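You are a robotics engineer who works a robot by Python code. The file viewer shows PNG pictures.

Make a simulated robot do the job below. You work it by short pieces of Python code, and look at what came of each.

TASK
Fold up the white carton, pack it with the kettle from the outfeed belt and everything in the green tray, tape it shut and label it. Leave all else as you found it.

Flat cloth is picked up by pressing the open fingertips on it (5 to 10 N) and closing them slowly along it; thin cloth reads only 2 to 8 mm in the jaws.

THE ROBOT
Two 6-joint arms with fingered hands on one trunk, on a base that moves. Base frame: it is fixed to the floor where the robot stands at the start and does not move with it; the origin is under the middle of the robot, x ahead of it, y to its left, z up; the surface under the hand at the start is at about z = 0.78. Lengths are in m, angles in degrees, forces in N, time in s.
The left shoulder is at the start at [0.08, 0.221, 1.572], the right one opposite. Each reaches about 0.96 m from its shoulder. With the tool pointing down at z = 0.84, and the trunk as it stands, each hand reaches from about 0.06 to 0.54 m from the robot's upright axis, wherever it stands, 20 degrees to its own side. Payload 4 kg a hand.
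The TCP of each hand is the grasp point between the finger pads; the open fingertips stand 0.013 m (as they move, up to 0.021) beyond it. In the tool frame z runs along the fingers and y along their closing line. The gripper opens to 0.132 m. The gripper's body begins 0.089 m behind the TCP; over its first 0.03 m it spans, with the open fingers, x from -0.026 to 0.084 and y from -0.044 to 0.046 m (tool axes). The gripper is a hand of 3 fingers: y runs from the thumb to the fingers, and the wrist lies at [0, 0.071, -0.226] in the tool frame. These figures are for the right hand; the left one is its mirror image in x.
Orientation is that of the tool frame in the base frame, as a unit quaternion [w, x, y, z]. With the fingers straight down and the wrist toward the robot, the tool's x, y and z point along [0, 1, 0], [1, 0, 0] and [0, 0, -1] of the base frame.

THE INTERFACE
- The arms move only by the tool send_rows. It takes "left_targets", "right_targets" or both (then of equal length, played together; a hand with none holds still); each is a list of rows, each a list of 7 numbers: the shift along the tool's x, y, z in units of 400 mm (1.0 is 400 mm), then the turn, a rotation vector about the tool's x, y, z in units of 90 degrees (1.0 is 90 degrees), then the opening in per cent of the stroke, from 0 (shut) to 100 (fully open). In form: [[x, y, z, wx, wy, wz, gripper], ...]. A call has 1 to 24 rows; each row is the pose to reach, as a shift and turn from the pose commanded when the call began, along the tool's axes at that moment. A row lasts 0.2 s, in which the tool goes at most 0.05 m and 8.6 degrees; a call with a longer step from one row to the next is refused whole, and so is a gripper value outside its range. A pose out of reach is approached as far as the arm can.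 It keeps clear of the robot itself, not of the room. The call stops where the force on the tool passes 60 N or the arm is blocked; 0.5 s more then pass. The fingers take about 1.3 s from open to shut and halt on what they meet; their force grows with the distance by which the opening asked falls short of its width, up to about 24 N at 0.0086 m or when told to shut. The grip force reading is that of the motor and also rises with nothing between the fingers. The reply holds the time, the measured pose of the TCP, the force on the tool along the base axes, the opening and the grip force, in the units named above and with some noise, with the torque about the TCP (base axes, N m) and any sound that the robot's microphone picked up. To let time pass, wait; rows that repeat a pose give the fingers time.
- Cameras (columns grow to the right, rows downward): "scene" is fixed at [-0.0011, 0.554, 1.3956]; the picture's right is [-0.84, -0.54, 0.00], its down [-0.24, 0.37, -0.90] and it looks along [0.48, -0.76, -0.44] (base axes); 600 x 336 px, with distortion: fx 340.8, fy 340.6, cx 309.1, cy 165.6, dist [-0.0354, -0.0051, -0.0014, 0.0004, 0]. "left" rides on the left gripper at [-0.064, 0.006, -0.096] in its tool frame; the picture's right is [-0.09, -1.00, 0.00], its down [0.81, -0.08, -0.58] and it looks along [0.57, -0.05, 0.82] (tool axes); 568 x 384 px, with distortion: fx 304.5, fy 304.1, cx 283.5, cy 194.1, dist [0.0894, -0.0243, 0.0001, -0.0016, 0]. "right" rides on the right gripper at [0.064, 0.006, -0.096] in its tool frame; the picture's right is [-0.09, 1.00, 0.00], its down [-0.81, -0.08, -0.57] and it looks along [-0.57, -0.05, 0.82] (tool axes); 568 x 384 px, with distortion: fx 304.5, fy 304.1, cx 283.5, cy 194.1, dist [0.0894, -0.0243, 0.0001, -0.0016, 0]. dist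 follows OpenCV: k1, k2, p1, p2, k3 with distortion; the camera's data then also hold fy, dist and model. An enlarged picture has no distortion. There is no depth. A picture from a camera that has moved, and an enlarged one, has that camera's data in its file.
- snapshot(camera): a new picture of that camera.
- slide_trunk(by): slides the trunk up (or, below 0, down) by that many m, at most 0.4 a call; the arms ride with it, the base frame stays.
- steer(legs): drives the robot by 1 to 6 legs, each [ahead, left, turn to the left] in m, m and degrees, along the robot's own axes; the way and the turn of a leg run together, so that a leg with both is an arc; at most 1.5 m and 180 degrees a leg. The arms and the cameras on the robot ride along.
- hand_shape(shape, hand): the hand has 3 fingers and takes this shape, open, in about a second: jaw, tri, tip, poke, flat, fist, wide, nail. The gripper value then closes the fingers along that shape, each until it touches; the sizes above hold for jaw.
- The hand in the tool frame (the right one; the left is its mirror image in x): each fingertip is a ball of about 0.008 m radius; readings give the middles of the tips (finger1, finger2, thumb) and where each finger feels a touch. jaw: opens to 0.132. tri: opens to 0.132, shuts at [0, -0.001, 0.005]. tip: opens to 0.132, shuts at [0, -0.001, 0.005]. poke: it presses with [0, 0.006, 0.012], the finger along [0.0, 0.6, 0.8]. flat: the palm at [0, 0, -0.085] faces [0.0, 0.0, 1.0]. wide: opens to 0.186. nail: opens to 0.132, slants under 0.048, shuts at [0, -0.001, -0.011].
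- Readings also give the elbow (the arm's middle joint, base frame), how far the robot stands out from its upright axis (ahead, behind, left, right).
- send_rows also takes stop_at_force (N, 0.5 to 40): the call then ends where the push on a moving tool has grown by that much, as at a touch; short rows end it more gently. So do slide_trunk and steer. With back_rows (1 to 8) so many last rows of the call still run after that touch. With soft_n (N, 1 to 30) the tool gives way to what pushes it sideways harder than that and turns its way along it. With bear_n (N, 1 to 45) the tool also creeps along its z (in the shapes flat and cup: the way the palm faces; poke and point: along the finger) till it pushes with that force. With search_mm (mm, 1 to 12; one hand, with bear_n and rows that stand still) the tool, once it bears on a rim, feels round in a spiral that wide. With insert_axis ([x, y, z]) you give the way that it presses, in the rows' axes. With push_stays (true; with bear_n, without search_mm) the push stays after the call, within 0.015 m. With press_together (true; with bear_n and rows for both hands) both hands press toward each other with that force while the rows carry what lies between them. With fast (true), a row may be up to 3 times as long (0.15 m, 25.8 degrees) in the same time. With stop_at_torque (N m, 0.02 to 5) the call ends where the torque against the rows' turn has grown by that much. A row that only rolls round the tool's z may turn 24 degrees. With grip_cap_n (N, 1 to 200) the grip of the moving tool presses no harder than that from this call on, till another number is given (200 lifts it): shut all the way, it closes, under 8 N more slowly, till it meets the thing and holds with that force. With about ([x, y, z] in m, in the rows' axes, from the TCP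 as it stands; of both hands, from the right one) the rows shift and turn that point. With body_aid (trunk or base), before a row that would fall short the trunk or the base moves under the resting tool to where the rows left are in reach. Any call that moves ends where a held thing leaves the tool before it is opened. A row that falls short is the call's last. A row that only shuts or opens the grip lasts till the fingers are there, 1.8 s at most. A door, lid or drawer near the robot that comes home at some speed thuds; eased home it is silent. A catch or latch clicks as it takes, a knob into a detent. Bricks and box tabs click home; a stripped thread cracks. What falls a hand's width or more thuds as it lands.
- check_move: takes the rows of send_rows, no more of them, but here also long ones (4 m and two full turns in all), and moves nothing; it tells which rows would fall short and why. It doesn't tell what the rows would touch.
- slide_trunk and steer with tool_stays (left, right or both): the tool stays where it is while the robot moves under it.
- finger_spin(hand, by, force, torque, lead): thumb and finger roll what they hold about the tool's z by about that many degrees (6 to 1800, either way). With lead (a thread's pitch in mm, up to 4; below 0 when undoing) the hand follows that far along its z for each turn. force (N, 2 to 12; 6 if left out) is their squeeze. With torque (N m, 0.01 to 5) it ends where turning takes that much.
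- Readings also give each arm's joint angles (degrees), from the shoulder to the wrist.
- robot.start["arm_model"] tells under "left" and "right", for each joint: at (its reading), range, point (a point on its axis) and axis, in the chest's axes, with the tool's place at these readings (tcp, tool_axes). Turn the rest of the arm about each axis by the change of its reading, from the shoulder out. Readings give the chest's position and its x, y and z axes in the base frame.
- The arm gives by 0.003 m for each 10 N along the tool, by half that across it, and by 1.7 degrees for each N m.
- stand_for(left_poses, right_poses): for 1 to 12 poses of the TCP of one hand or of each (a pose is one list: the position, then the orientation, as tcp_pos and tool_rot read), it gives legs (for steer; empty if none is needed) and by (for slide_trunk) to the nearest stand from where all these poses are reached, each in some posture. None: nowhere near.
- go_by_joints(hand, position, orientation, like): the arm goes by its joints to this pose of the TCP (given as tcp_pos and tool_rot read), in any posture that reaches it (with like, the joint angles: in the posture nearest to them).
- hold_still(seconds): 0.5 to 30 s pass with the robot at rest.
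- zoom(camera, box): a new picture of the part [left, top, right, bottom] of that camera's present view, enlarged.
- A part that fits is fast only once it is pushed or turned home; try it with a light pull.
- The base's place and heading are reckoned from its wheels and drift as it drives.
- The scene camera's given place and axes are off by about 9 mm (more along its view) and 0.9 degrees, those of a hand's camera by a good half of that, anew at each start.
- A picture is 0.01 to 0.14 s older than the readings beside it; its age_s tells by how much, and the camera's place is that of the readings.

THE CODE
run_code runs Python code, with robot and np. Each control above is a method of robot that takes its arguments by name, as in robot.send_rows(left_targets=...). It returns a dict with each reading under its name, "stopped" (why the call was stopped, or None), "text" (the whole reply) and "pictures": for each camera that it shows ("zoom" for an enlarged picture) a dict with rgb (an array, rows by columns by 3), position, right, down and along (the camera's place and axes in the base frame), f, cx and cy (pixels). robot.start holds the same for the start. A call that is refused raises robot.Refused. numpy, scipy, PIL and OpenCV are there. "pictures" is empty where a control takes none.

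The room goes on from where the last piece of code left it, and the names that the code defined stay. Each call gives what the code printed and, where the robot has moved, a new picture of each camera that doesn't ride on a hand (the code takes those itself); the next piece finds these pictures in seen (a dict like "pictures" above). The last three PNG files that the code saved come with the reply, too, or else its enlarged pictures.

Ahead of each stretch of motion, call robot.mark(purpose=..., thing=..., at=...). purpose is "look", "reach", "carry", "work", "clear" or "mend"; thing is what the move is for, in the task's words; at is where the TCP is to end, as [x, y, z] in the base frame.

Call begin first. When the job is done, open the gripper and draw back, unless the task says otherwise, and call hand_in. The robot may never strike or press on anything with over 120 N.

Request:
begin()

```text
The code runs in /workdir/runs/start0.
t: 0.0
left_tcp_pos: [0.6511, 0.2035, 1.0073]
left_tool_rot: [0.0, 0.707, 0.708, 0.0]
left_force: [0.7, -0.3, 0.5]
left_torque: [-0.01, 0.04, 0.0]
left_grip_width: 0.1319
left_grip_force: 0.0
left_shape: jaw
left_fingertips: [[-0.0122, 0.0735, 0.005], [0.0122, 0.0745, 0.0049], [0.001, -0.0749, 0.0041]]
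left_joint angles: [-1.6, 55.3, 0.0, 14.3, 1.1, -109.4, 1.6]
left_elbow: [0.4062, 0.2126, 1.3897]
right_tcp_pos: [0.4858, -0.2909, 0.879]
right_tool_rot: [-0.001, 0.707, 0.707, -0.001]
right_force: [1.3, 0.1, -0.6]
right_torque: [0.0, 0.01, 0.04]
right_grip_width: 0.1319
right_grip_force: 0.0
right_shape: jaw
right_fingertips: [[0.0116, 0.0732, 0.0056], [-0.0116, 0.0736, 0.0047], [0.0002, -0.0751, 0.0043]]
right_joint angles: [8.3, 18.9, 0.0, 56.3, -5.9, -114.7, -8.9]
right_elbow: [0.2391, -0.2417, 1.2299]
trunk travel left (down, up): [-0.825, 0.015]
robot x, y, heading: [-0.0029, 0.0033, 0.1]
stands out: [0.777, 0.29, 0.294, 0.335]
chest position: [0.0041, -0.0001, 1.5717]
chest axes: [[1.0, 0.0, -0.0034], [0.0, 1.0, 0.0002], [0.0034, -0.0002, 1.0]]
at 0 s; pictures: scene
```

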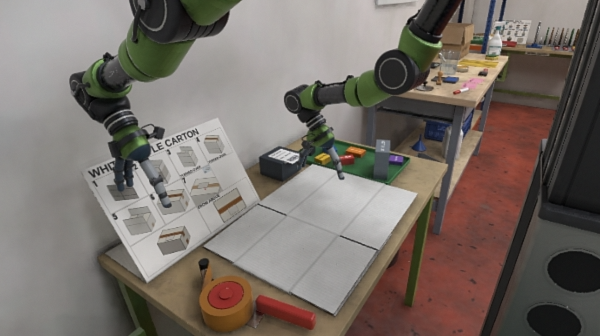

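```python
from PIL import Image
import cv2, json
def save(p,name):
    Image.fromarray(p['rgb']).save(name)
print(robot.start.keys())
print(robot.start['arm_model'])
r=robot.snapshot(camera='left'); print(r['text']); print(r['pictures'].keys()); save(r['pictures']['left'],'l.png'); L0=r['pictures']['left']
r=robot.snapshot(camera='right'); save(r['pictures']['right'],'r.png'); R0=r['pictures']['right']
r=robot.zoom(camera='scene',box=[70,105,280,295]); print(r['text']); save(r['pictures']['zoom'],'z.png')
print({k:v for k,v in r['pictures']['zoom'].items() if k!='rgb'}, r['pictures']['zoom']['rgb'].shape)
print({k:v for k,v in L0.items() if k!='rgb'})
```

```text
dict_keys(['stopped', 'text', 't', 'left_tcp_pos', 'left_tool_rot', 'left_force', 'left_torque', 'left_grip_width', 'left_grip_force', 'left_shape', 'left_fingertips', 'left_joint angles', 'left_elbow', 'right_tcp_pos', 'right_tool_rot', 'right_force', 'right_torque', 'right_grip_width', 'right_grip_force', 'right_shape', 'right_fingertips', 'right_joint angles', 'right_elbow', 'trunk travel left (down, up)', 'robot x, y, heading', 'stands out', 'chest position', 'chest axes', 'pictures', 'arm_model'])
{'left': {'at': [-1.58, 55.32, 0.0, 14.33, 1.08, -109.42, 1.56], 'range': [[-107.0, 107.0], [-66.0, 124.0], [0.0, 0.0], [2.0, 147.0], [-164.0, 164.0], [-115.0, 115.0], [-172.0, 172.0]], 'point': [[0.0744, 0.2212, 0.104], [0.0747, 0.2212, 0.0003], [0.1674, 0.2186, -0.0633], [0.4052, 0.2121, -0.1807], [0.4948, 0.2096, -0.254], [0.713, 0.2036, -0.3341], [0.6684, 0.2036, -0.3881]], 'axis': [[-0.0034, 0.0002, 1.0], [-0.0275, -0.9996, 0.0001], [0.0, 0.0, 0.0], [-0.0275, -0.9996, 0.0001], [-0.9384, 0.0259, 0.3445], [-0.021, -0.9996, 0.0178], [0.6373, 0.0003, 0.7706]], 'slides': [False, False, False, False, False, False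, False], 'tcp': [0.644, 0.2035, -0.5602], 'tool_axes': [[0.0, 1.0, -0.0004], [1.0, 0.0, 0.0072], [0.0072, -0.0004, -1.0]]}, 'right': {'at': [8.34, 18.95, 0.0, 56.32, -5.89, -114.71, -8.9], 'range': [[-107.0, 107.0], [-66.0, 124.0], [0.0, 0.0], [2.0, 147.0], [-164.0, 164.0], [-115.0, 115.0], [-172.0, 172.0]], 'point': [[0.0744, -0.2205, 0.1041], [0.0747, -0.2205, 0.0004], [0.1112, -0.2258, -0.1058], [0.2319, -0.2434, -0.3414], [0.3272, -0.2574, -0.4056], [0.55, -0.2901, -0.464], [0.5053, -0.2901, -0.5178]], 'axis': [[0.0034, -0.0002, -1.0], [-0.1451, -0.9894, -0.0003], [0.0, 0.0, 0.0], [-0.1451, -0.9894, -0.0003], [0.9577, -0.1404, -0.251], [-0.1189, -0.988, 0.099], [-0.6383, -0.0003, -0.7698]], 'slides': [False, False, False, False, False, False, False], 'tcp': [0.4806, -0.2901, -0.69], 'tool_axes': [[-0.0002, 1.0, -0.0003], [1.0, 0.0002, 0.0058], [0.0058, -0.0003, -1.0]]}}
taken
dict_keys(['left'])
1.70 times; it has an f, cx and cy of its own
{'position': array([-1.1000e-03,  5.5400e-01,  1.3956e+00]), 'right': array([-0.8435, -0.5371,  0.    ]), 'down': array([-0.2365,  0.3714, -0.8978]), 'along': array([ 0.4822, -0.7573, -0.4403]), 'f': 579.3, 'cx': 533.8, 'cy': 104.8, 'age_s': 0.108} (332, 600, 3)
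{'position': array([0.657 , 0.1378, 1.1045]), 'right': array([-9.957e-01, -9.240e-02, -9.000e-04]), 'down': array([-0.0762,  0.8147,  0.5747]), 'along': array([-0.0523,  0.5724, -0.8183]), 'f': 304.5, 'cx': 283.5, 'cy': 194.1, 'fy': 304.1, 'dist': array([ 0.0894, -0.0243,  0.0001, -0.0016,  0.    ]), 'model': 'radial', 'age_s': 0.096}
at 0 s; pictures: l.png, r.png, z.png
```

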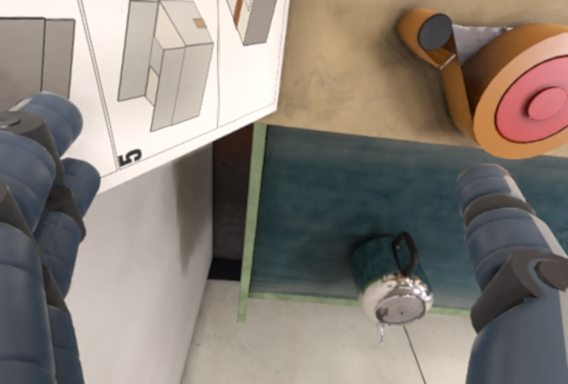

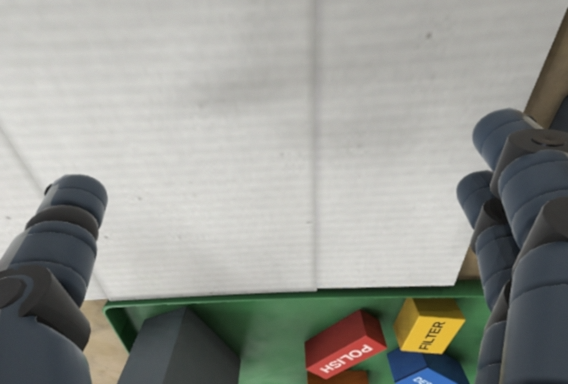

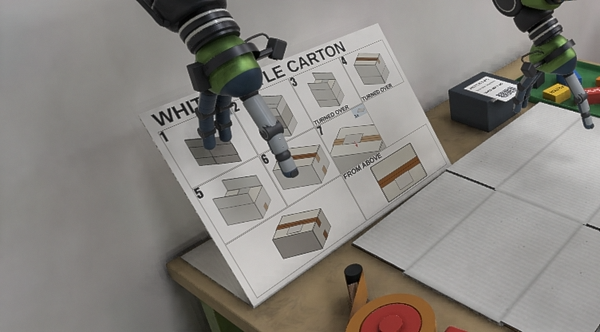

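```python
def zoom(cam,box,name):
    r=robot.zoom(camera=cam,box=box); p=r['pictures']['zoom']; 
    im=Image.fromarray(p['rgb']); im=im.resize((im.width*2,im.height*2),Image.LANCZOS); im.save(name); return p
Z1=zoom('scene',[150,115,250,200],'z1.png')
Z2=zoom('scene',[90,160,200,280],'z2.png')
Z3=zoom('scene',[160,160,265,240],'z3.png')
```

```text
at 0 s; pictures: z1.png, z2.png, z3.png
```

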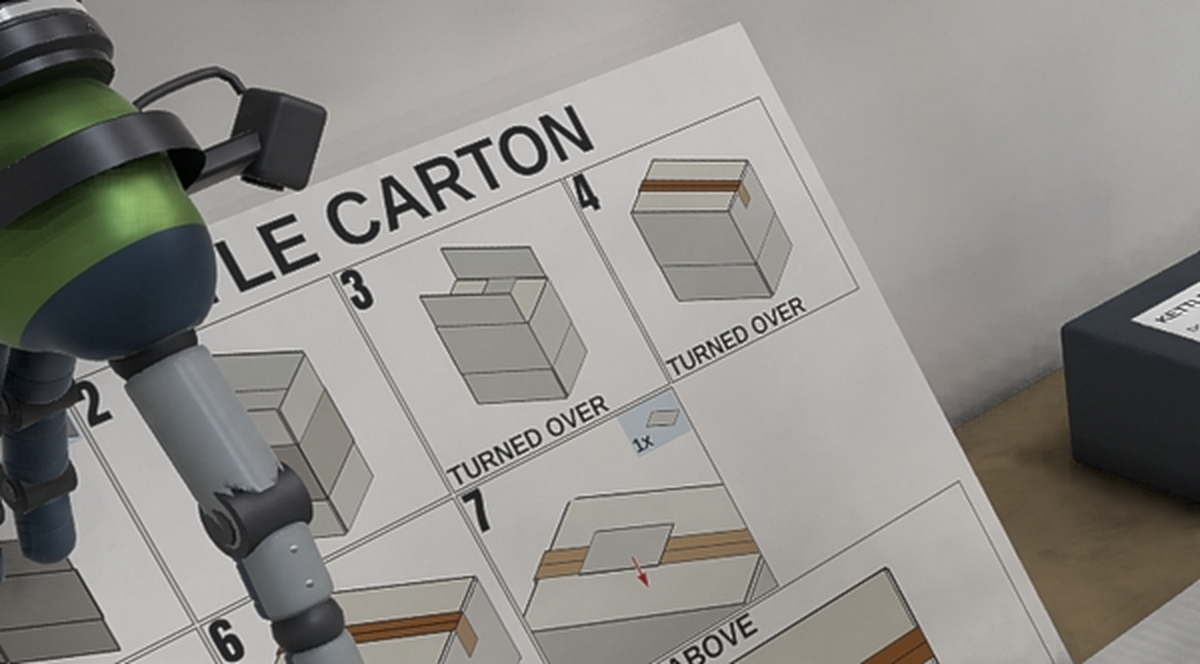

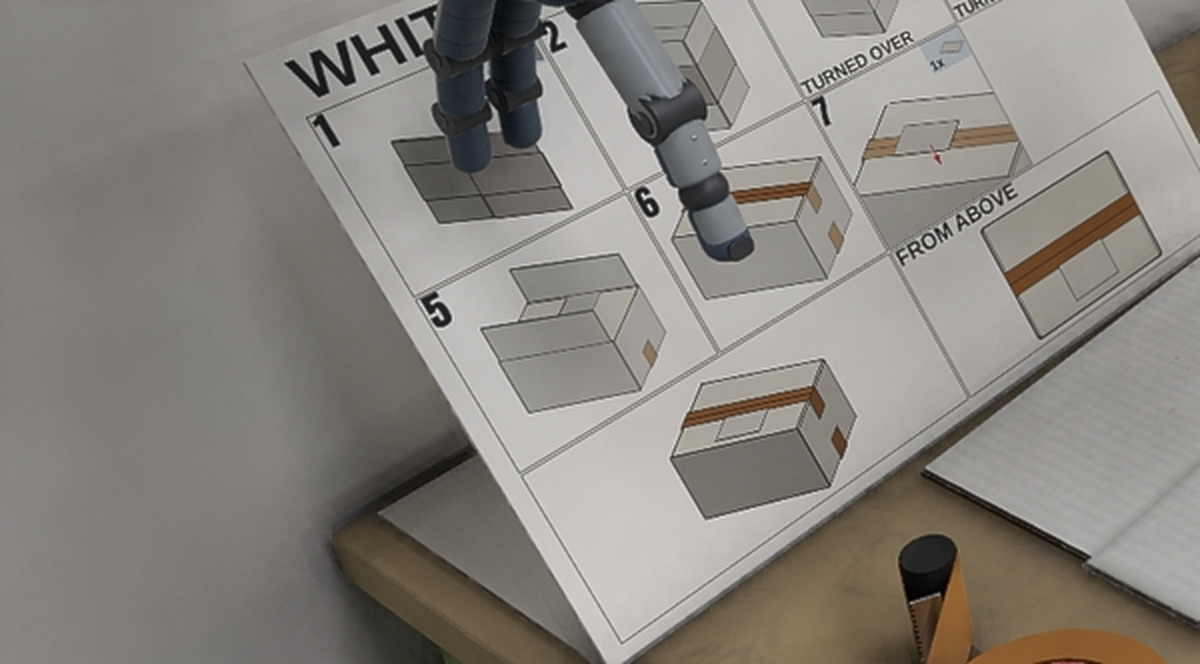

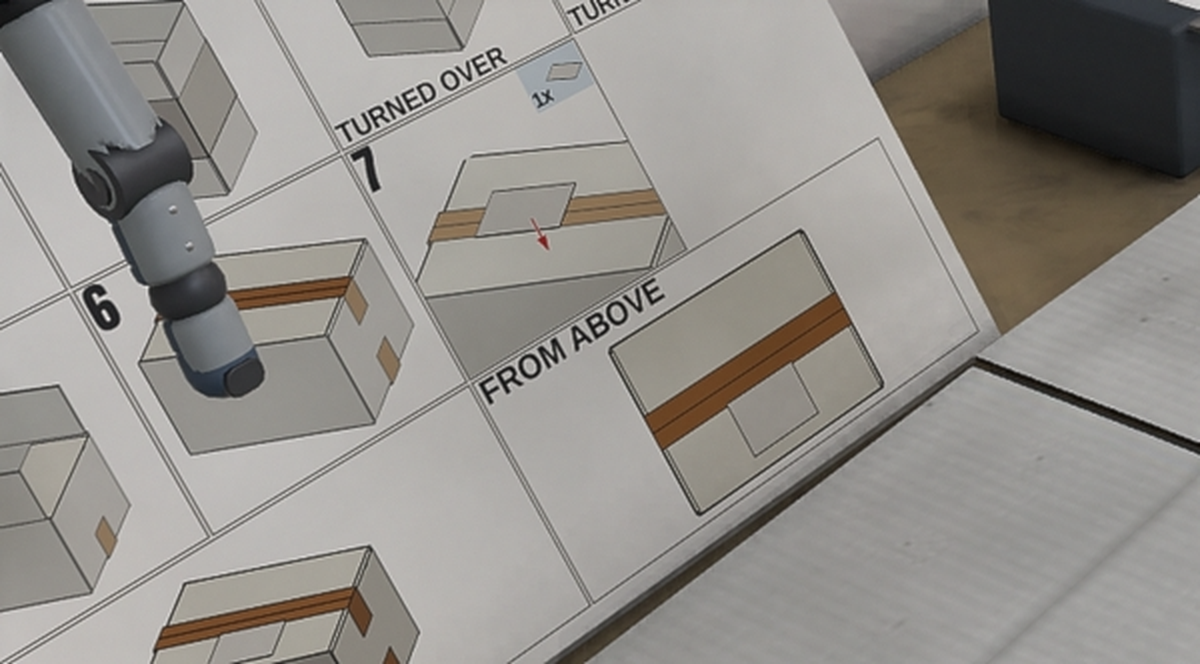

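```python
Z4=zoom('scene',[250,120,420,200],'z4.png')
Z5=zoom('scene',[180,245,330,336],'z5.png')
Z6=zoom('scene',[190,150,430,320],'z6.png')
```

```text
at 0 s; pictures: z4.png, z5.png, z6.png
```

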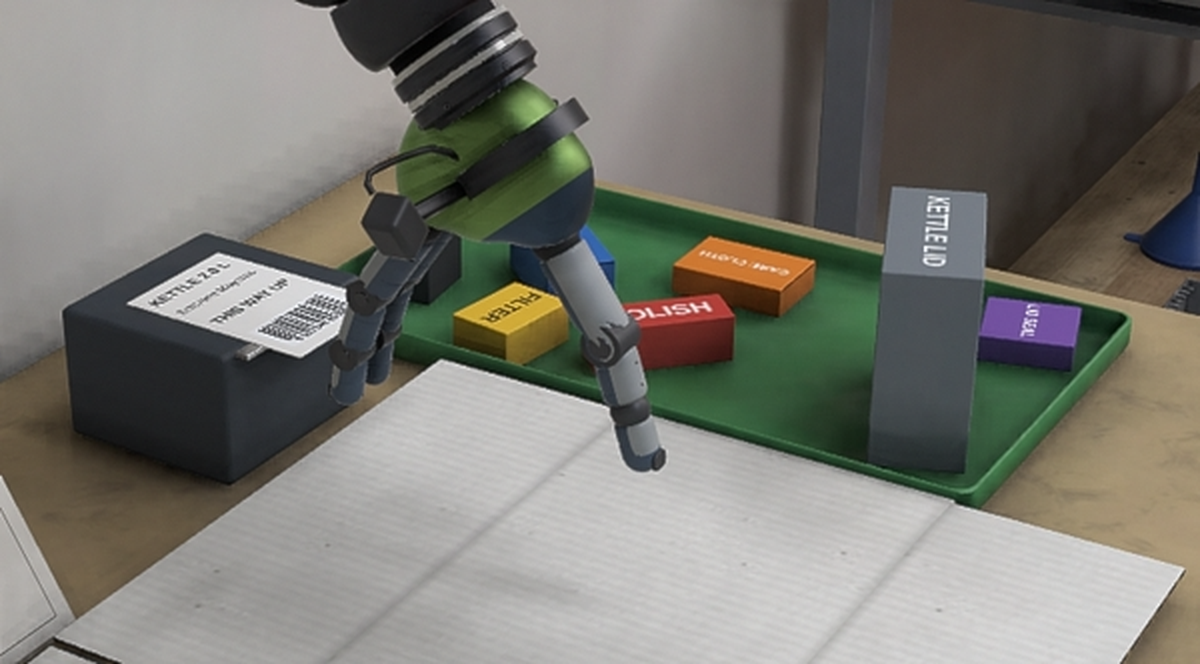

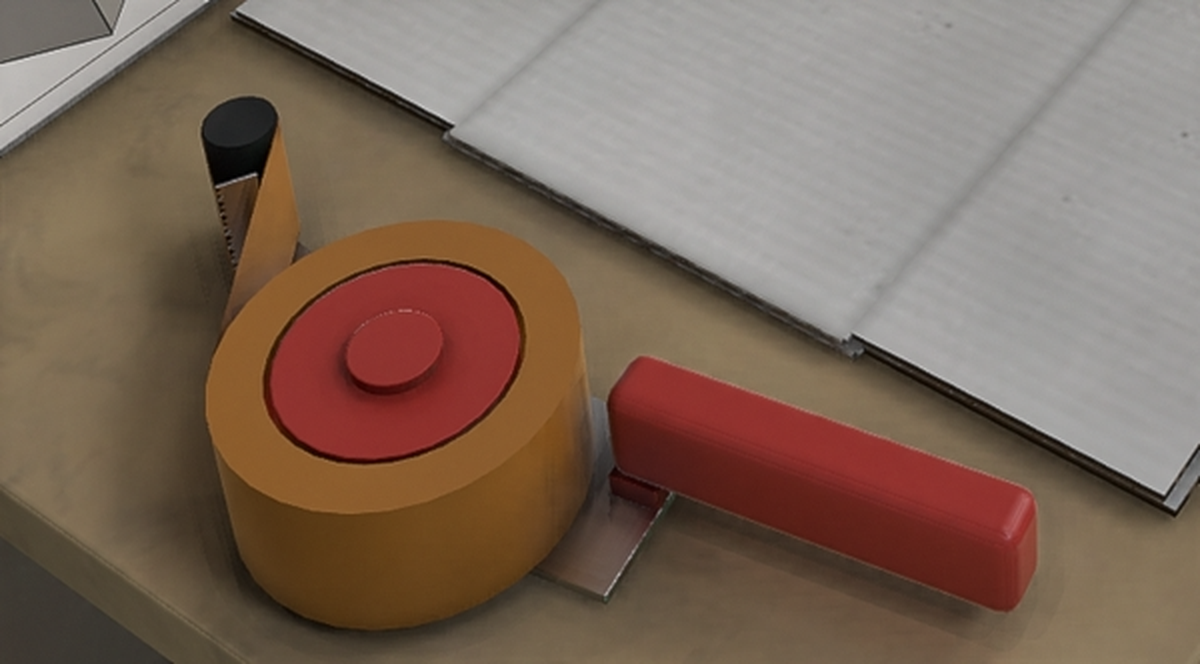

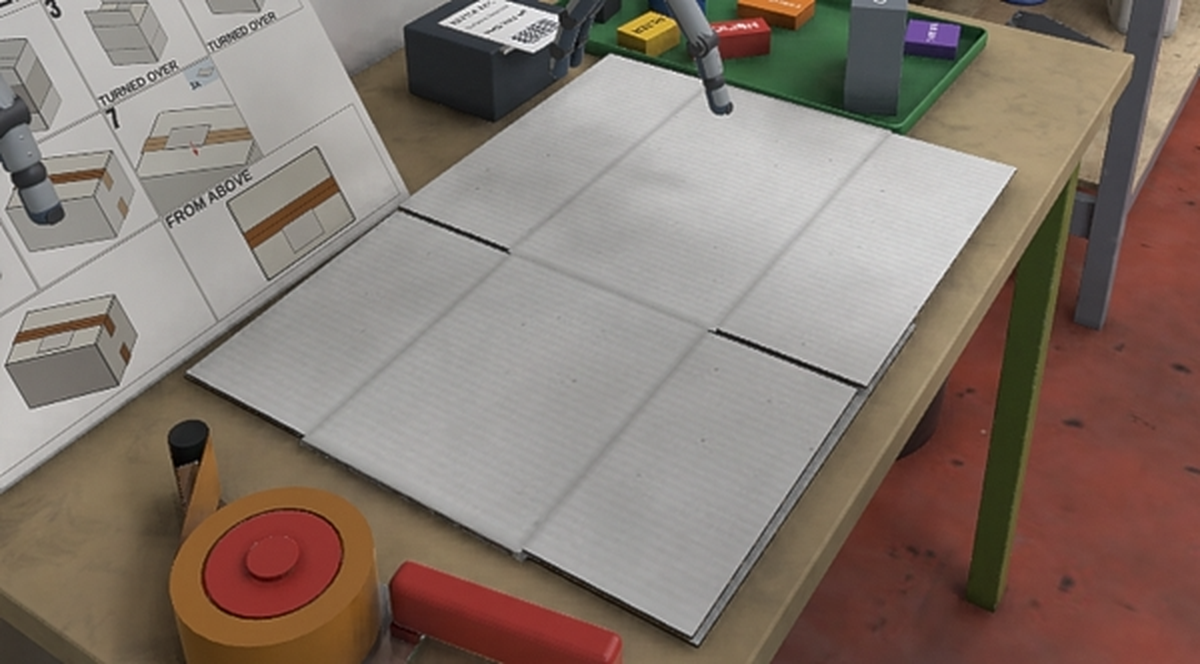

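```python
from scipy.spatial.transform import Rotation as Rot
def ray(p,u,v):
    f=p['f']; fy=p.get('fy',f)
    if 'dist' in p and p['dist'] is not None:
        K=np.array([[f,0,p['cx']],[0,fy,p['cy']],[0,0,1.]])
        xy=cv2.undistortPoints(np.array([[[u,v]]],float),K,np.array(p['dist'],float))[0,0]
    else: xy=np.array([(u-p['cx'])/f,(v-p['cy'])/fy])
    d=np.array(p['along'])+xy[0]*np.array(p['right'])+xy[1]*np.array(p['down'])
    return np.array(p['position'],float),d/np.linalg.norm(d)
def onz(p,u,v,z):
    o,d=ray(p,u,v); return o+d*(z-o[2])/d[2]
def onplane(p,u,v,p0,n):
    o,d=ray(p,u,v); n=np.array(n,float); return o+d*((np.array(p0)-o)@n)/(d@n)
def proj(p,X):
    X=np.atleast_2d(np.array(X,float))-np.array(p['position'])
    z=X@np.array(p['along']); x=X@np.array(p['right'])/z; y=X@np.array(p['down'])/z
    if 'dist' in p and p['dist'] is not None:
        k1,k2,p1,p2,k3=p['dist']; r2=x*x+y*y; s=1+k1*r2+k2*r2*r2+k3*r2**3
        x,y=x*s+2*p1*x*y+p2*(r2+2*x*x), y*s+p1*(r2+2*y*y)+2*p2*x*y
        bad=r2>2.5; x=np.where(bad,1e4,x)
    x=np.where(z<=0,1e4,x)
    return np.stack([p['cx']+p['f']*x,p['cy']+p.get('fy',p['f'])*y],-1)
def tri(*obs):
    A=np.zeros((3,3));b=np.zeros(3);rs=[]
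    for p,u,v in obs:
        o,d=ray(p,u,v); M=np.eye(3)-np.outer(d,d); A+=M;b+=M@o; rs.append((o,M))
    X=np.linalg.solve(A,b); return X,[round(float(np.linalg.norm(M@(X-o))),4) for o,M in rs]
def top(p,z,xr,yr,res=0.001,name=None,grid=0.05):
    xs=np.arange(xr[1],xr[0],-res); ys=np.arange(yr[1],yr[0],-res)
    Y,X=np.meshgrid(ys,xs); P=np.stack([X.ravel(),Y.ravel(),np.full(X.size,z)],1)
    uv=proj(p,P).reshape(*X.shape,2).astype(np.float32)
    im=cv2.remap(p['rgb'],uv[...,0],uv[...,1],cv2.INTER_CUBIC)
    if grid:
        ov=im.copy()
        for gx in np.arange(np.ceil(xr[0]/grid)*grid,xr[1],grid):
            r=int(round((xr[1]-gx)/res)); cv2.line(ov,(0,r),(im.shape[1],r),(0,255,255),1); cv2.putText(im,'%.2f'%gx,(0,r-2),0,0.4,(255,255,0),1)
        for gy in np.arange(np.ceil(yr[0]/grid)*grid,yr[1],grid):
            c=int(round((yr[1]-gy)/res)); cv2.line(ov,(c,0),(c,im.shape[0]),(0,255,255),1); cv2.putText(im,'%.2f'%gy,(c+1,12),0,0.35,(255,255,0),1)
        im=cv2.addWeighted(im,0.75,ov,0.25,0)
    if name: Image.fromarray(im).save(name)
    return im
S0=robot.snapshot(camera='scene')['pictures']['scene']
print({k:v for k,v in S0.items() if k!='rgb'})
top(S0,0.78,(0.15,1.0),(-0.85,0.45),0.001,'t.png');
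top(R0,0.785,(0.2,0.8),(-0.7,0.0),0.001,'t2.png');
top(L0,0.78,(0.35,0.95),(0.0,0.6),0.001,'t3.png');
np.set_printoptions(precision=4,suppress=True,linewidth=160)
for n,(u,v) in dict(farL=(187,375),foldLfar=(302,441),foldLnear=(520,557),nearL=(697,642),slotfar=(400,209),slotfarin=(511,251),slotnearin=(712,330),slotnear=(866,388),farR=(609,55),foldRfar=(706,87),foldRnear=(892,132),nearR=(1016,170)).items():
    print(n,onz(Z6,u/2,v/2,0.787))
```

```text
{'position': array([-1.1000e-03,  5.5400e-01,  1.3956e+00]), 'right': array([-0.8435, -0.5371,  0.    ]), 'down': array([-0.2365,  0.3714, -0.8978]), 'along': array([ 0.4822, -0.7573, -0.4403]), 'f': 340.8, 'cx': 309.1, 'cy': 165.6, 'fy': 340.6, 'dist': array([-0.0354, -0.0051, -0.0014,  0.0004,  0.    ]), 'model': 'radial', 'age_s': 0.108}
farL [0.638  0.0898 0.787 ]
foldLfar [0.5223 0.0951 0.787 ]
foldLnear [0.3434 0.0978 0.787 ]
nearL [0.2257 0.0943 0.787 ]
slotfar [ 0.6518 -0.1581  0.787 ]
slotfarin [ 0.5348 -0.158   0.787 ]
slotnearin [ 0.3486 -0.1548  0.787 ]
slotnear [ 0.2275 -0.1552  0.787 ]
farR [ 0.6608 -0.51    0.787 ]
foldRfar [ 0.5387 -0.4999  0.787 ]
foldRnear [ 0.3459 -0.5124  0.787 ]
nearR [ 0.2262 -0.5059  0.787 ]
at 0 s; pictures: t.png, t2.png, t3.png
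```

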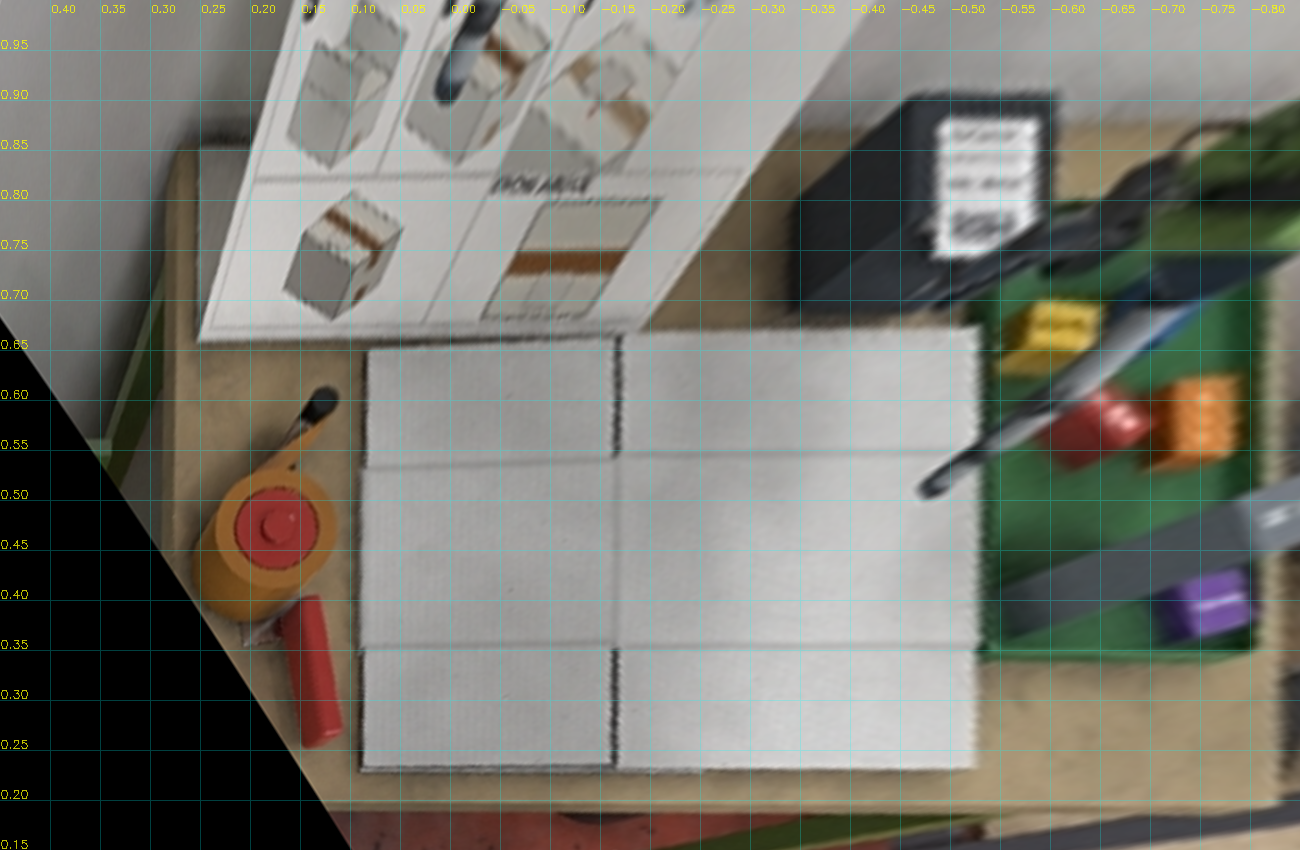

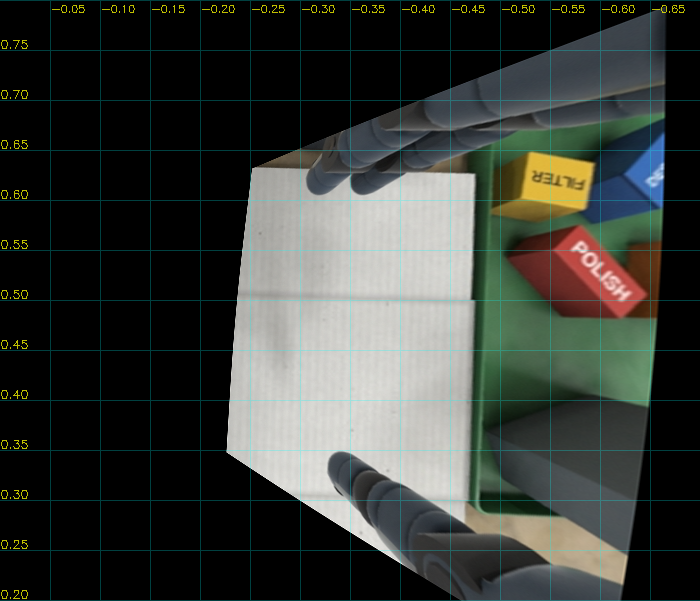

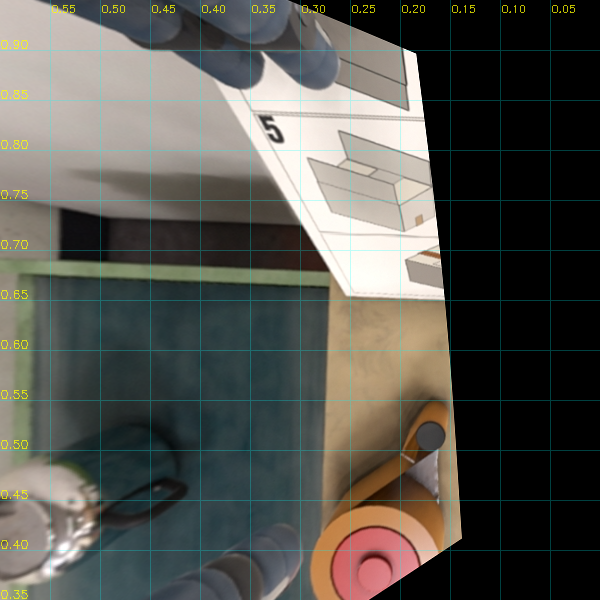

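```python
Z7=zoom('left',[300,200,500,360],'z7.png')
Z8=zoom('left',[370,0,568,170],'z8.png')
Z9=zoom('right',[280,270,510,384],'z9.png')
```

```text
at 0 s; pictures: z7.png, z8.png, z9.png
```

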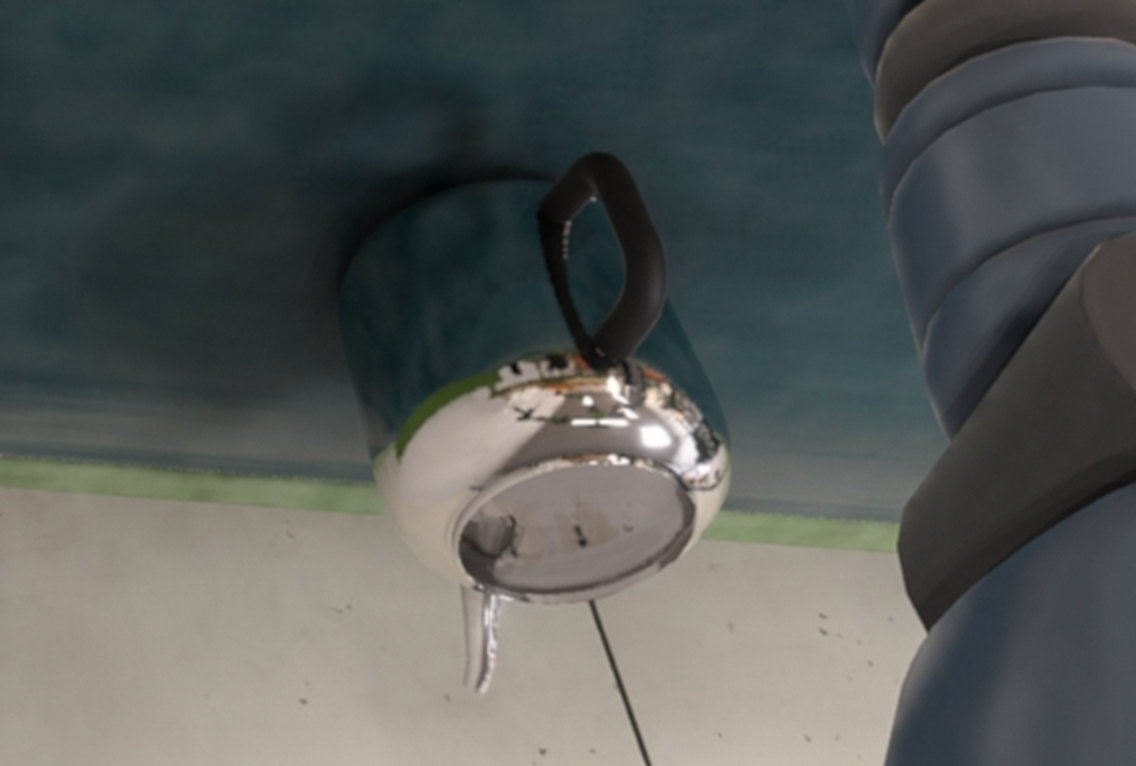

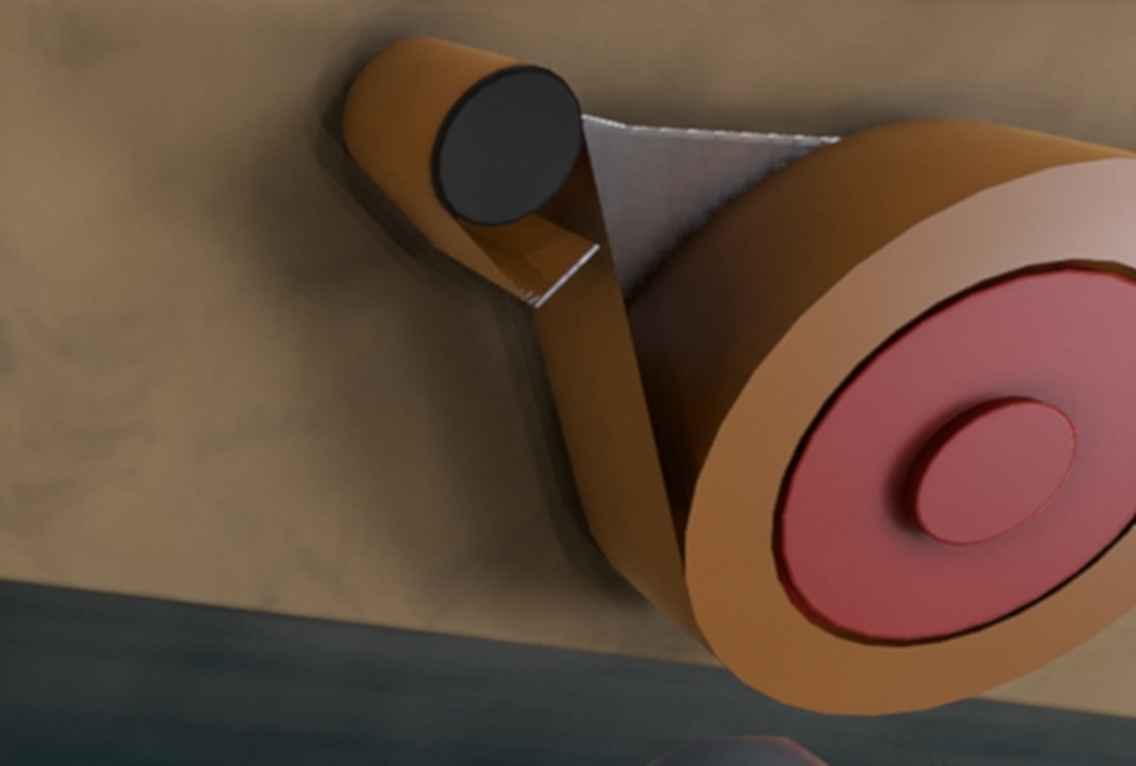

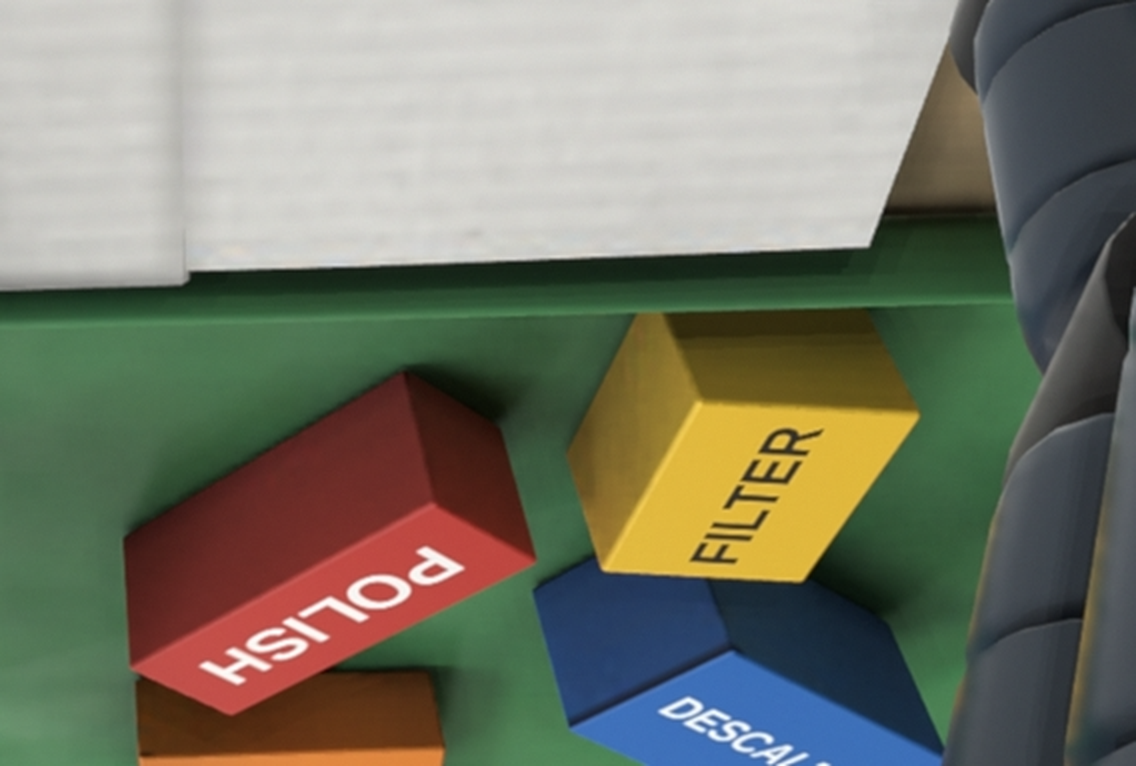

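```python
def q2R(q): return Rot.from_quat([q[1],q[2],q[3],q[0]]).as_matrix()
def R2q(R):
    q=Rot.from_matrix(R).as_quat(); return [float(q[3]),float(q[0]),float(q[1]),float(q[2])]
ST=robot.start
def tips(st,h):
    return np.array(st[h+'_tcp_pos'])+np.array(st[h+'_fingertips'])@q2R(st[h+'_tool_rot']).T
def draw(p,pts,name,sc=2,rad=None,lines=None):
    im=cv2.resize(p['rgb'],None,fx=sc,fy=sc,interpolation=cv2.INTER_CUBIC)
    if len(pts):
      uv=proj(p,pts)
      for X,(u,v) in zip(np.atleast_2d(pts),uv):
        if abs(u)>5000: continue
        c=(int((u+0.5)*sc),int((v+0.5)*sc)); cv2.circle(im,c,2,(255,0,0),-1)
        if rad: cv2.circle(im,c,int(sc*p['f']*rad/((X-p['position'])@p['along'])),(255,255,0),1)
    for ln in (lines or []):
        ln=np.array(ln,float)
        for a,b in zip(ln[:-1],ln[1:]):
            uv=proj(p,a+np.linspace(0,1,20)[:,None]*(b-a)); 
            for s,t in zip(uv[:-1],uv[1:]):
                if max(abs(s).max(),abs(t).max())<5000: cv2.line(im,tuple(((s+.5)*sc).astype(int).tolist()),tuple(((t+.5)*sc).astype(int).tolist()),(255,0,255),1)
    Image.fromarray(im).save(name); return im
Za=robot.zoom(camera='scene',box=[280,135,380,191])['pictures']['zoom']
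Zb=robot.zoom(camera='scene',box=[95,160,195,216])['pictures']['zoom']
draw(Za,tips(ST,'right'),'a.png',2,0.008); draw(Zb,tips(ST,'left'),'b.png',2,0.008)
a=draw(L0,tips(ST,'left'),'c.png',1.5,0.008); b=draw(R0,tips(ST,'right'),'c.png',1.5,0.008); Image.fromarray(np.vstack([a,b])).save('c.png')
print(proj(Za,tips(ST,'right'))*2,proj(Zb,tips(ST,'left'))*2)
```

```text
[[263.5077 458.5371]
 [307.3312 423.7168]
 [753.0277 574.7481]] [[459.4972 297.4664]
 [340.8434 347.2458]
 [876.4902 540.3068]]
at 0 s; pictures: a.png, b.png, c.png
```

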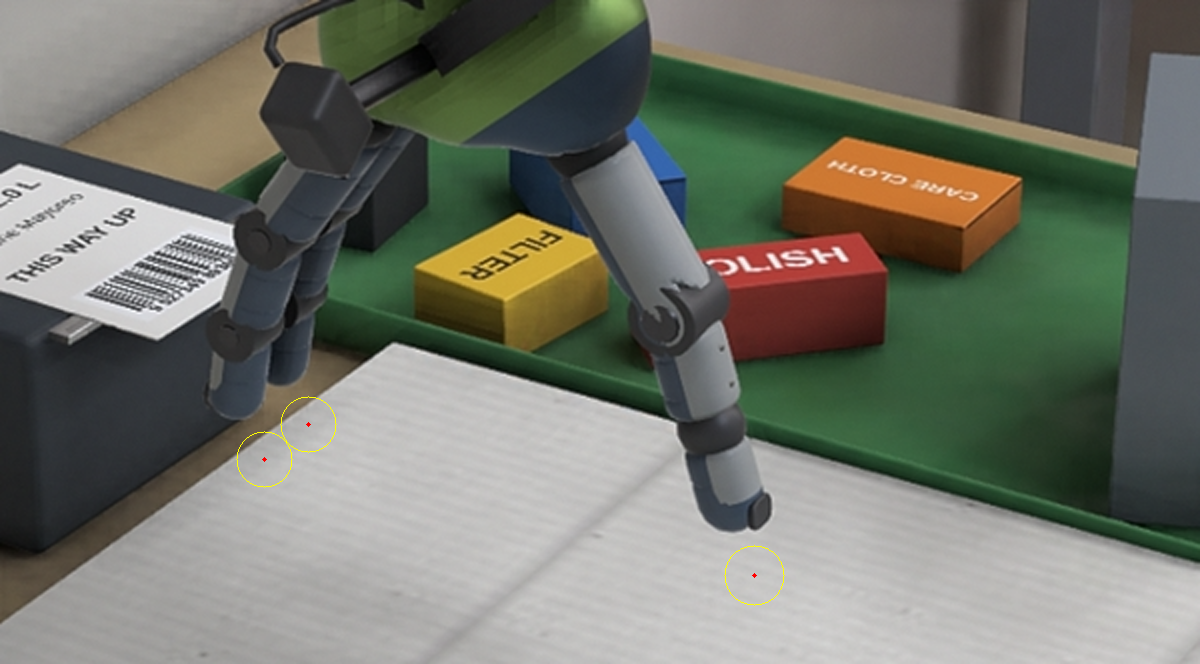

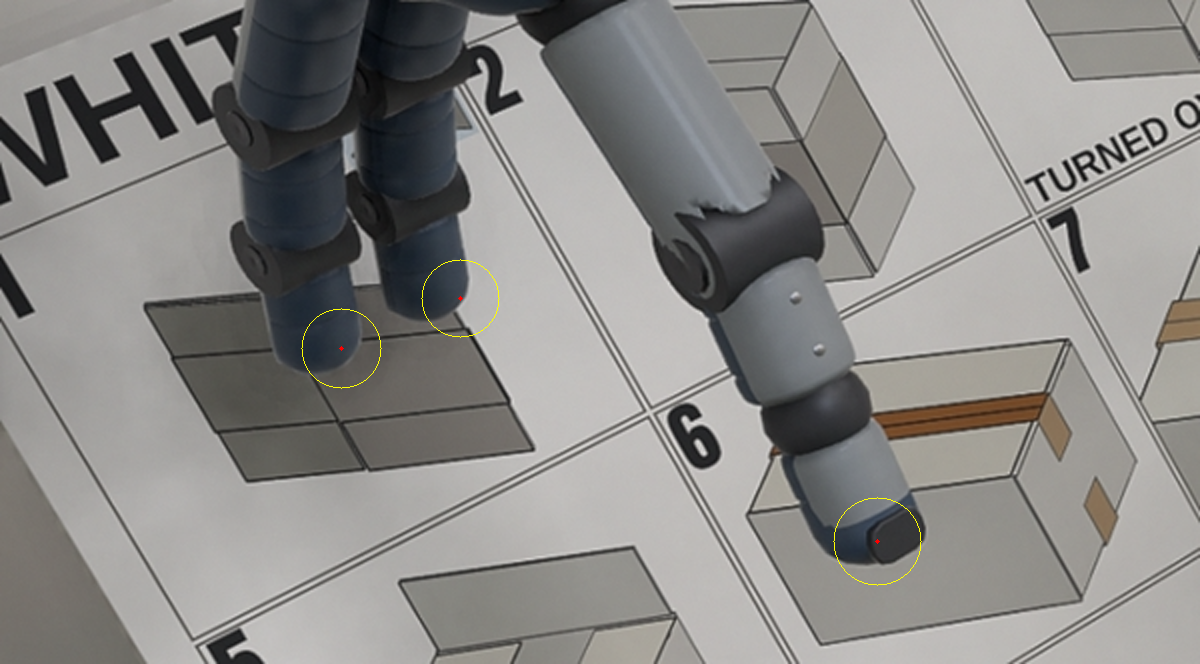

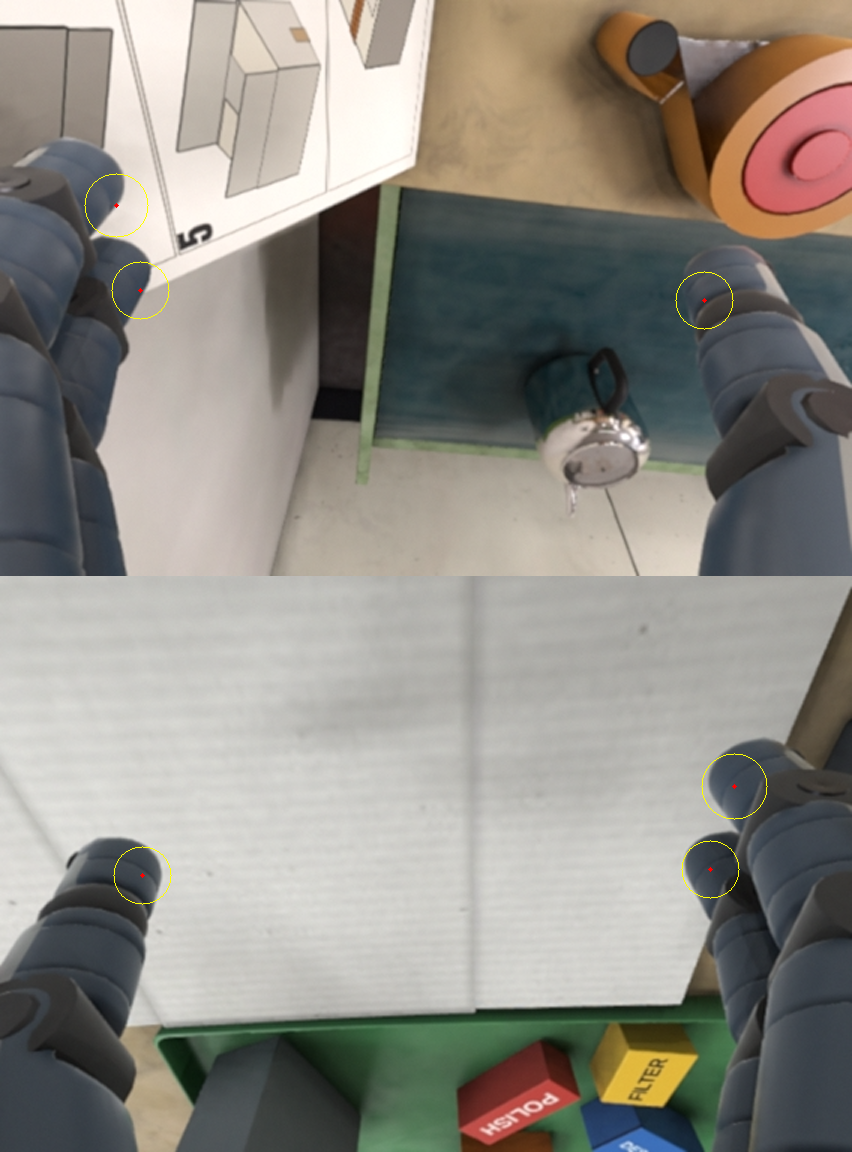

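```python
from scipy.optimize import least_squares
CORR={'scene':np.zeros(6),'left':np.zeros(6),'right':np.zeros(6)}
def tag(p,c): p['cam']=c; return p
for p in (S0,Z1,Z2,Z3,Z4,Z5,Z6,Za,Zb): tag(p,'scene')
for p in (L0,Z7,Z8): tag(p,'left')
for p in (R0,Z9): tag(p,'right')
def C(p,corr=None):
    c=(corr or CORR)[p['cam']]
    M=np.stack([p['right'],p['down'],p['along']],1).astype(float)
    U,_,Vt=np.linalg.svd(M); M=U@Vt
    M2=M@Rot.from_rotvec(c[3:]).as_matrix()
    q=dict(p); q['position']=np.array(p['position'])+M@c[:3]; q['right'],q['down'],q['along']=M2.T; return q
def px(u,v,s=2): return ((u+.5)/s-.5,(v+.5)/s-.5)
KN=[] # known points: (pic,uv,X,sigma_m)
tr=tips(ST,'right'); tl=tips(ST,'left')
for X,uv in zip(tr,[(237,392),(285,360),(722,502)]): KN.append((Za,px(*uv),X,0.0015))
for X,uv in zip(tl,[(425,283),(317,335),(858,525)]): KN.append((Zb,px(*uv),X,0.0015))
print(proj(L0,tl)*1.5,proj(R0,tr)*1.5)
for X,uv in zip(tl,[(90,178),(122,267),(714,278)]): KN.append((L0,px(*uv,1.5),X,0.002))
for X,uv in zip(tr,[(740,205),(714,287),(133,291)]): KN.append((R0,px(*uv,1.5),X,0.002))
FT={} # features: name -> list of (pic,uv)
FT['cFarR']=[(Za,px(395,343)),(Z9,px(871,246))]
FT['cNearFoldR']=[(Z4,px(955,499)),(R0,(105,300))]
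FT['f1']=[(Za,px(415,267)),(Z9,px(918,414))]
FT['f2']=[(Za,px(503,299)),(Z9,px(700,403))]
FT['f3']=[(Za,px(521,214)),(Z9,px(805,581))]
FT['pol']=[(Za,px(886,268)),(Z9,px(131,668))]
FT['pol2']=[(Za,px(861,234)),(Z9,px(232,715))]
FT['polb']=[(Za,px(885,343)),(Z9,px(124,540))]
FT['blue']=[(Za,px(685,178)),(Z9,px(570,728))]
FT['roller']=[(Z5,px(240,122)),(Z8,px(508,146))]
FT['hub']=[(Z5,px(394,347)),(Z8,px(995,470))]
FT['blade1']=[(Z5,px(216,185)),(Z8,px(537,305))]
FT['blade2']=[(Z5,px(256,174)),(Z8,px(598,246))]
FT['sheetin']=[(Z2,px(622,643)),(L0,px(411,152,1.5))]
FT['sheet5']=[(Z2,px(524,473)),(L0,px(326,190,1.5))]
FT['s5a']=[(Z2,px(529,412)),(L0,px(298,173,1.5))]
FT['s5b']=[(Z2,px(481,328)),(L0,px(225,197,1.5))]
FT['s5c']=[(Z2,px(511,269)),(L0,px(177,151,1.5))]
FT['s8']=[(Z2,px(706,519)),(L0,px(398,64,1.5))]
def rres(p,uv,X):
    o,d=ray(p,*uv); w=X-o; e=w-d*(w@d); return np.array([e@p['right'],e@p['down']]),np.linalg.norm(w)
def BA(extra=None,verbose=True):
    names=list(FT); X0=[tri(*[(C(p),*uv) for p,uv in FT[n]])[0] for n in names]
    x0=np.concatenate([CORR['scene'],CORR['left'],CORR['right'],np.ravel(X0)])
    def f(x):
        corr={'scene':x[:6],'left':x[6:12],'right':x[12:18]}; P=dict(zip(names,x[18:].reshape(-1,3))); r=[]; cache={}
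        def CC(p):
            if id(p) not in cache: cache[id(p)]=C(p,corr)
            return cache[id(p)]
        r+=list(x[:3]/[0.007,0.007,0.012])+list(x[3:6]/0.013)
        for k in (6,12): r+=list(x[k:k+3]/0.004)+list(x[k+3:k+6]/0.009)
        for p,uv,X,s in KN: r+=list(rres(CC(p),uv,X)[0]/s)
        for n in names:
            for p,uv in FT[n]:
                e,d=rres(CC(p),uv,P[n]); r+=list(e/(0.0005+0.0005*d))
        if extra: r+=list(extra(P,CC))
        return np.array(r)
    s=least_squares(f,x0,loss='soft_l1',x_scale=0.01)
    x=s.x; CORR.update({'scene':x[:6],'left':x[6:12],'right':x[12:18]}); P=dict(zip(names,x[18:].reshape(-1,3)))
    if verbose:
        for k in CORR: print(k,CORR[k][:3],np.degrees(CORR[k][3:]))
        for n in names: print(n,P[n],[round(float(np.linalg.norm(rres(C(p),uv,P[n])[0]))*1000,1) for p,uv in FT[n]])
        print([round(float(np.linalg.norm(rres(C(p),uv,X)[0]))*1000,1) for p,uv,X,s in KN])
    return P
P=BA()
```

```text
[[115.9966 204.7736]
 [139.9174 289.8378]
 [703.5311 299.3709]] [[733.3382 209.8904]
 [710.1204 292.4656]
 [142.228  298.9915]]
scene [ 0.0022 -0.0017 -0.0009] [-1.0022  0.2869  1.2747]
left [0.0013 0.0045 0.005 ] [-0.1577  0.1027  0.0385]
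right [0.0005 0.0017 0.0027] [ 0.2573 -0.1482 -0.0443]
cFarR [ 0.6165 -0.4575  0.7972] [0.4, 0.1]
cNearFoldR [ 0.315  -0.4449  0.8019] [0.1, 0.0]
f1 [ 0.6221 -0.481   0.814 ] [0.1, 0.0]
f2 [ 0.5845 -0.4742  0.8143] [0.2, 0.1]
f3 [ 0.6169 -0.5433  0.8092] [0.0, 0.0]
pol [ 0.4837 -0.5521  0.8164] [0.2, 0.1]
pol2 [ 0.5036 -0.5755  0.8152] [0.3, 0.1]
polb [ 0.4836 -0.5541  0.7884] [0.3, 0.1]
blue [ 0.573  -0.5806  0.818 ] [0.1, 0.0]
roller [0.5362 0.1713 0.8351] [0.2, 0.1]
hub [0.4232 0.2163 0.8371] [0.2, 0.2]
blade1 [0.5213 0.1957 0.835 ] [0.0, 0.0]
blade2 [0.5142 0.1852 0.8346] [0.1, 0.1]
sheetin [0.6552 0.2492 0.7891] [0.7, 0.2]
sheet5 [0.6994 0.2483 0.8658] [1.0, 0.3]
s5a [0.7092 0.2329 0.8847] [0.0, 0.0]
s5b [0.7307 0.2316 0.9214] [0.1, 0.0]
s5c [0.7382 0.2084 0.9362] [0.0, 0.0]
s8 [0.6659 0.1926 0.8117] [0.2, 0.1]
[1.4, 1.2, 1.7, 1.4, 0.3, 1.4, 0.3, 1.1, 1.0, 0.5, 0.7, 1.1]
at 0 s; pictures: none, as the robot has not moved
```

```python
def Z(cam,box,name=None,sc=2):
    p=tag(robot.zoom(camera=cam,box=box)['pictures']['zoom'],cam)
    if name: Image.fromarray(cv2.resize(p['rgb'],None,fx=sc,fy=sc,interpolation=cv2.INTER_CUBIC)).save(name)
    return p
def snap(cam,name=None,sc=2):
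    p=tag(robot.snapshot(camera=cam)['pictures'][cam],cam)
    if name: Image.fromarray(cv2.resize(p['rgb'],None,fx=sc,fy=sc,interpolation=cv2.INTER_CUBIC)).save(name)
    return p
Zc=Z('scene',[320,215,420,271],'a.png')
Zd=Z('scene',[280,264,380,320],'b.png')
top(C(S0),0.785,(0.12,0.9),(-0.8,0.4),0.001,'t.png');
```

```text
at 0 s; pictures: a.png, b.png, t.png
```

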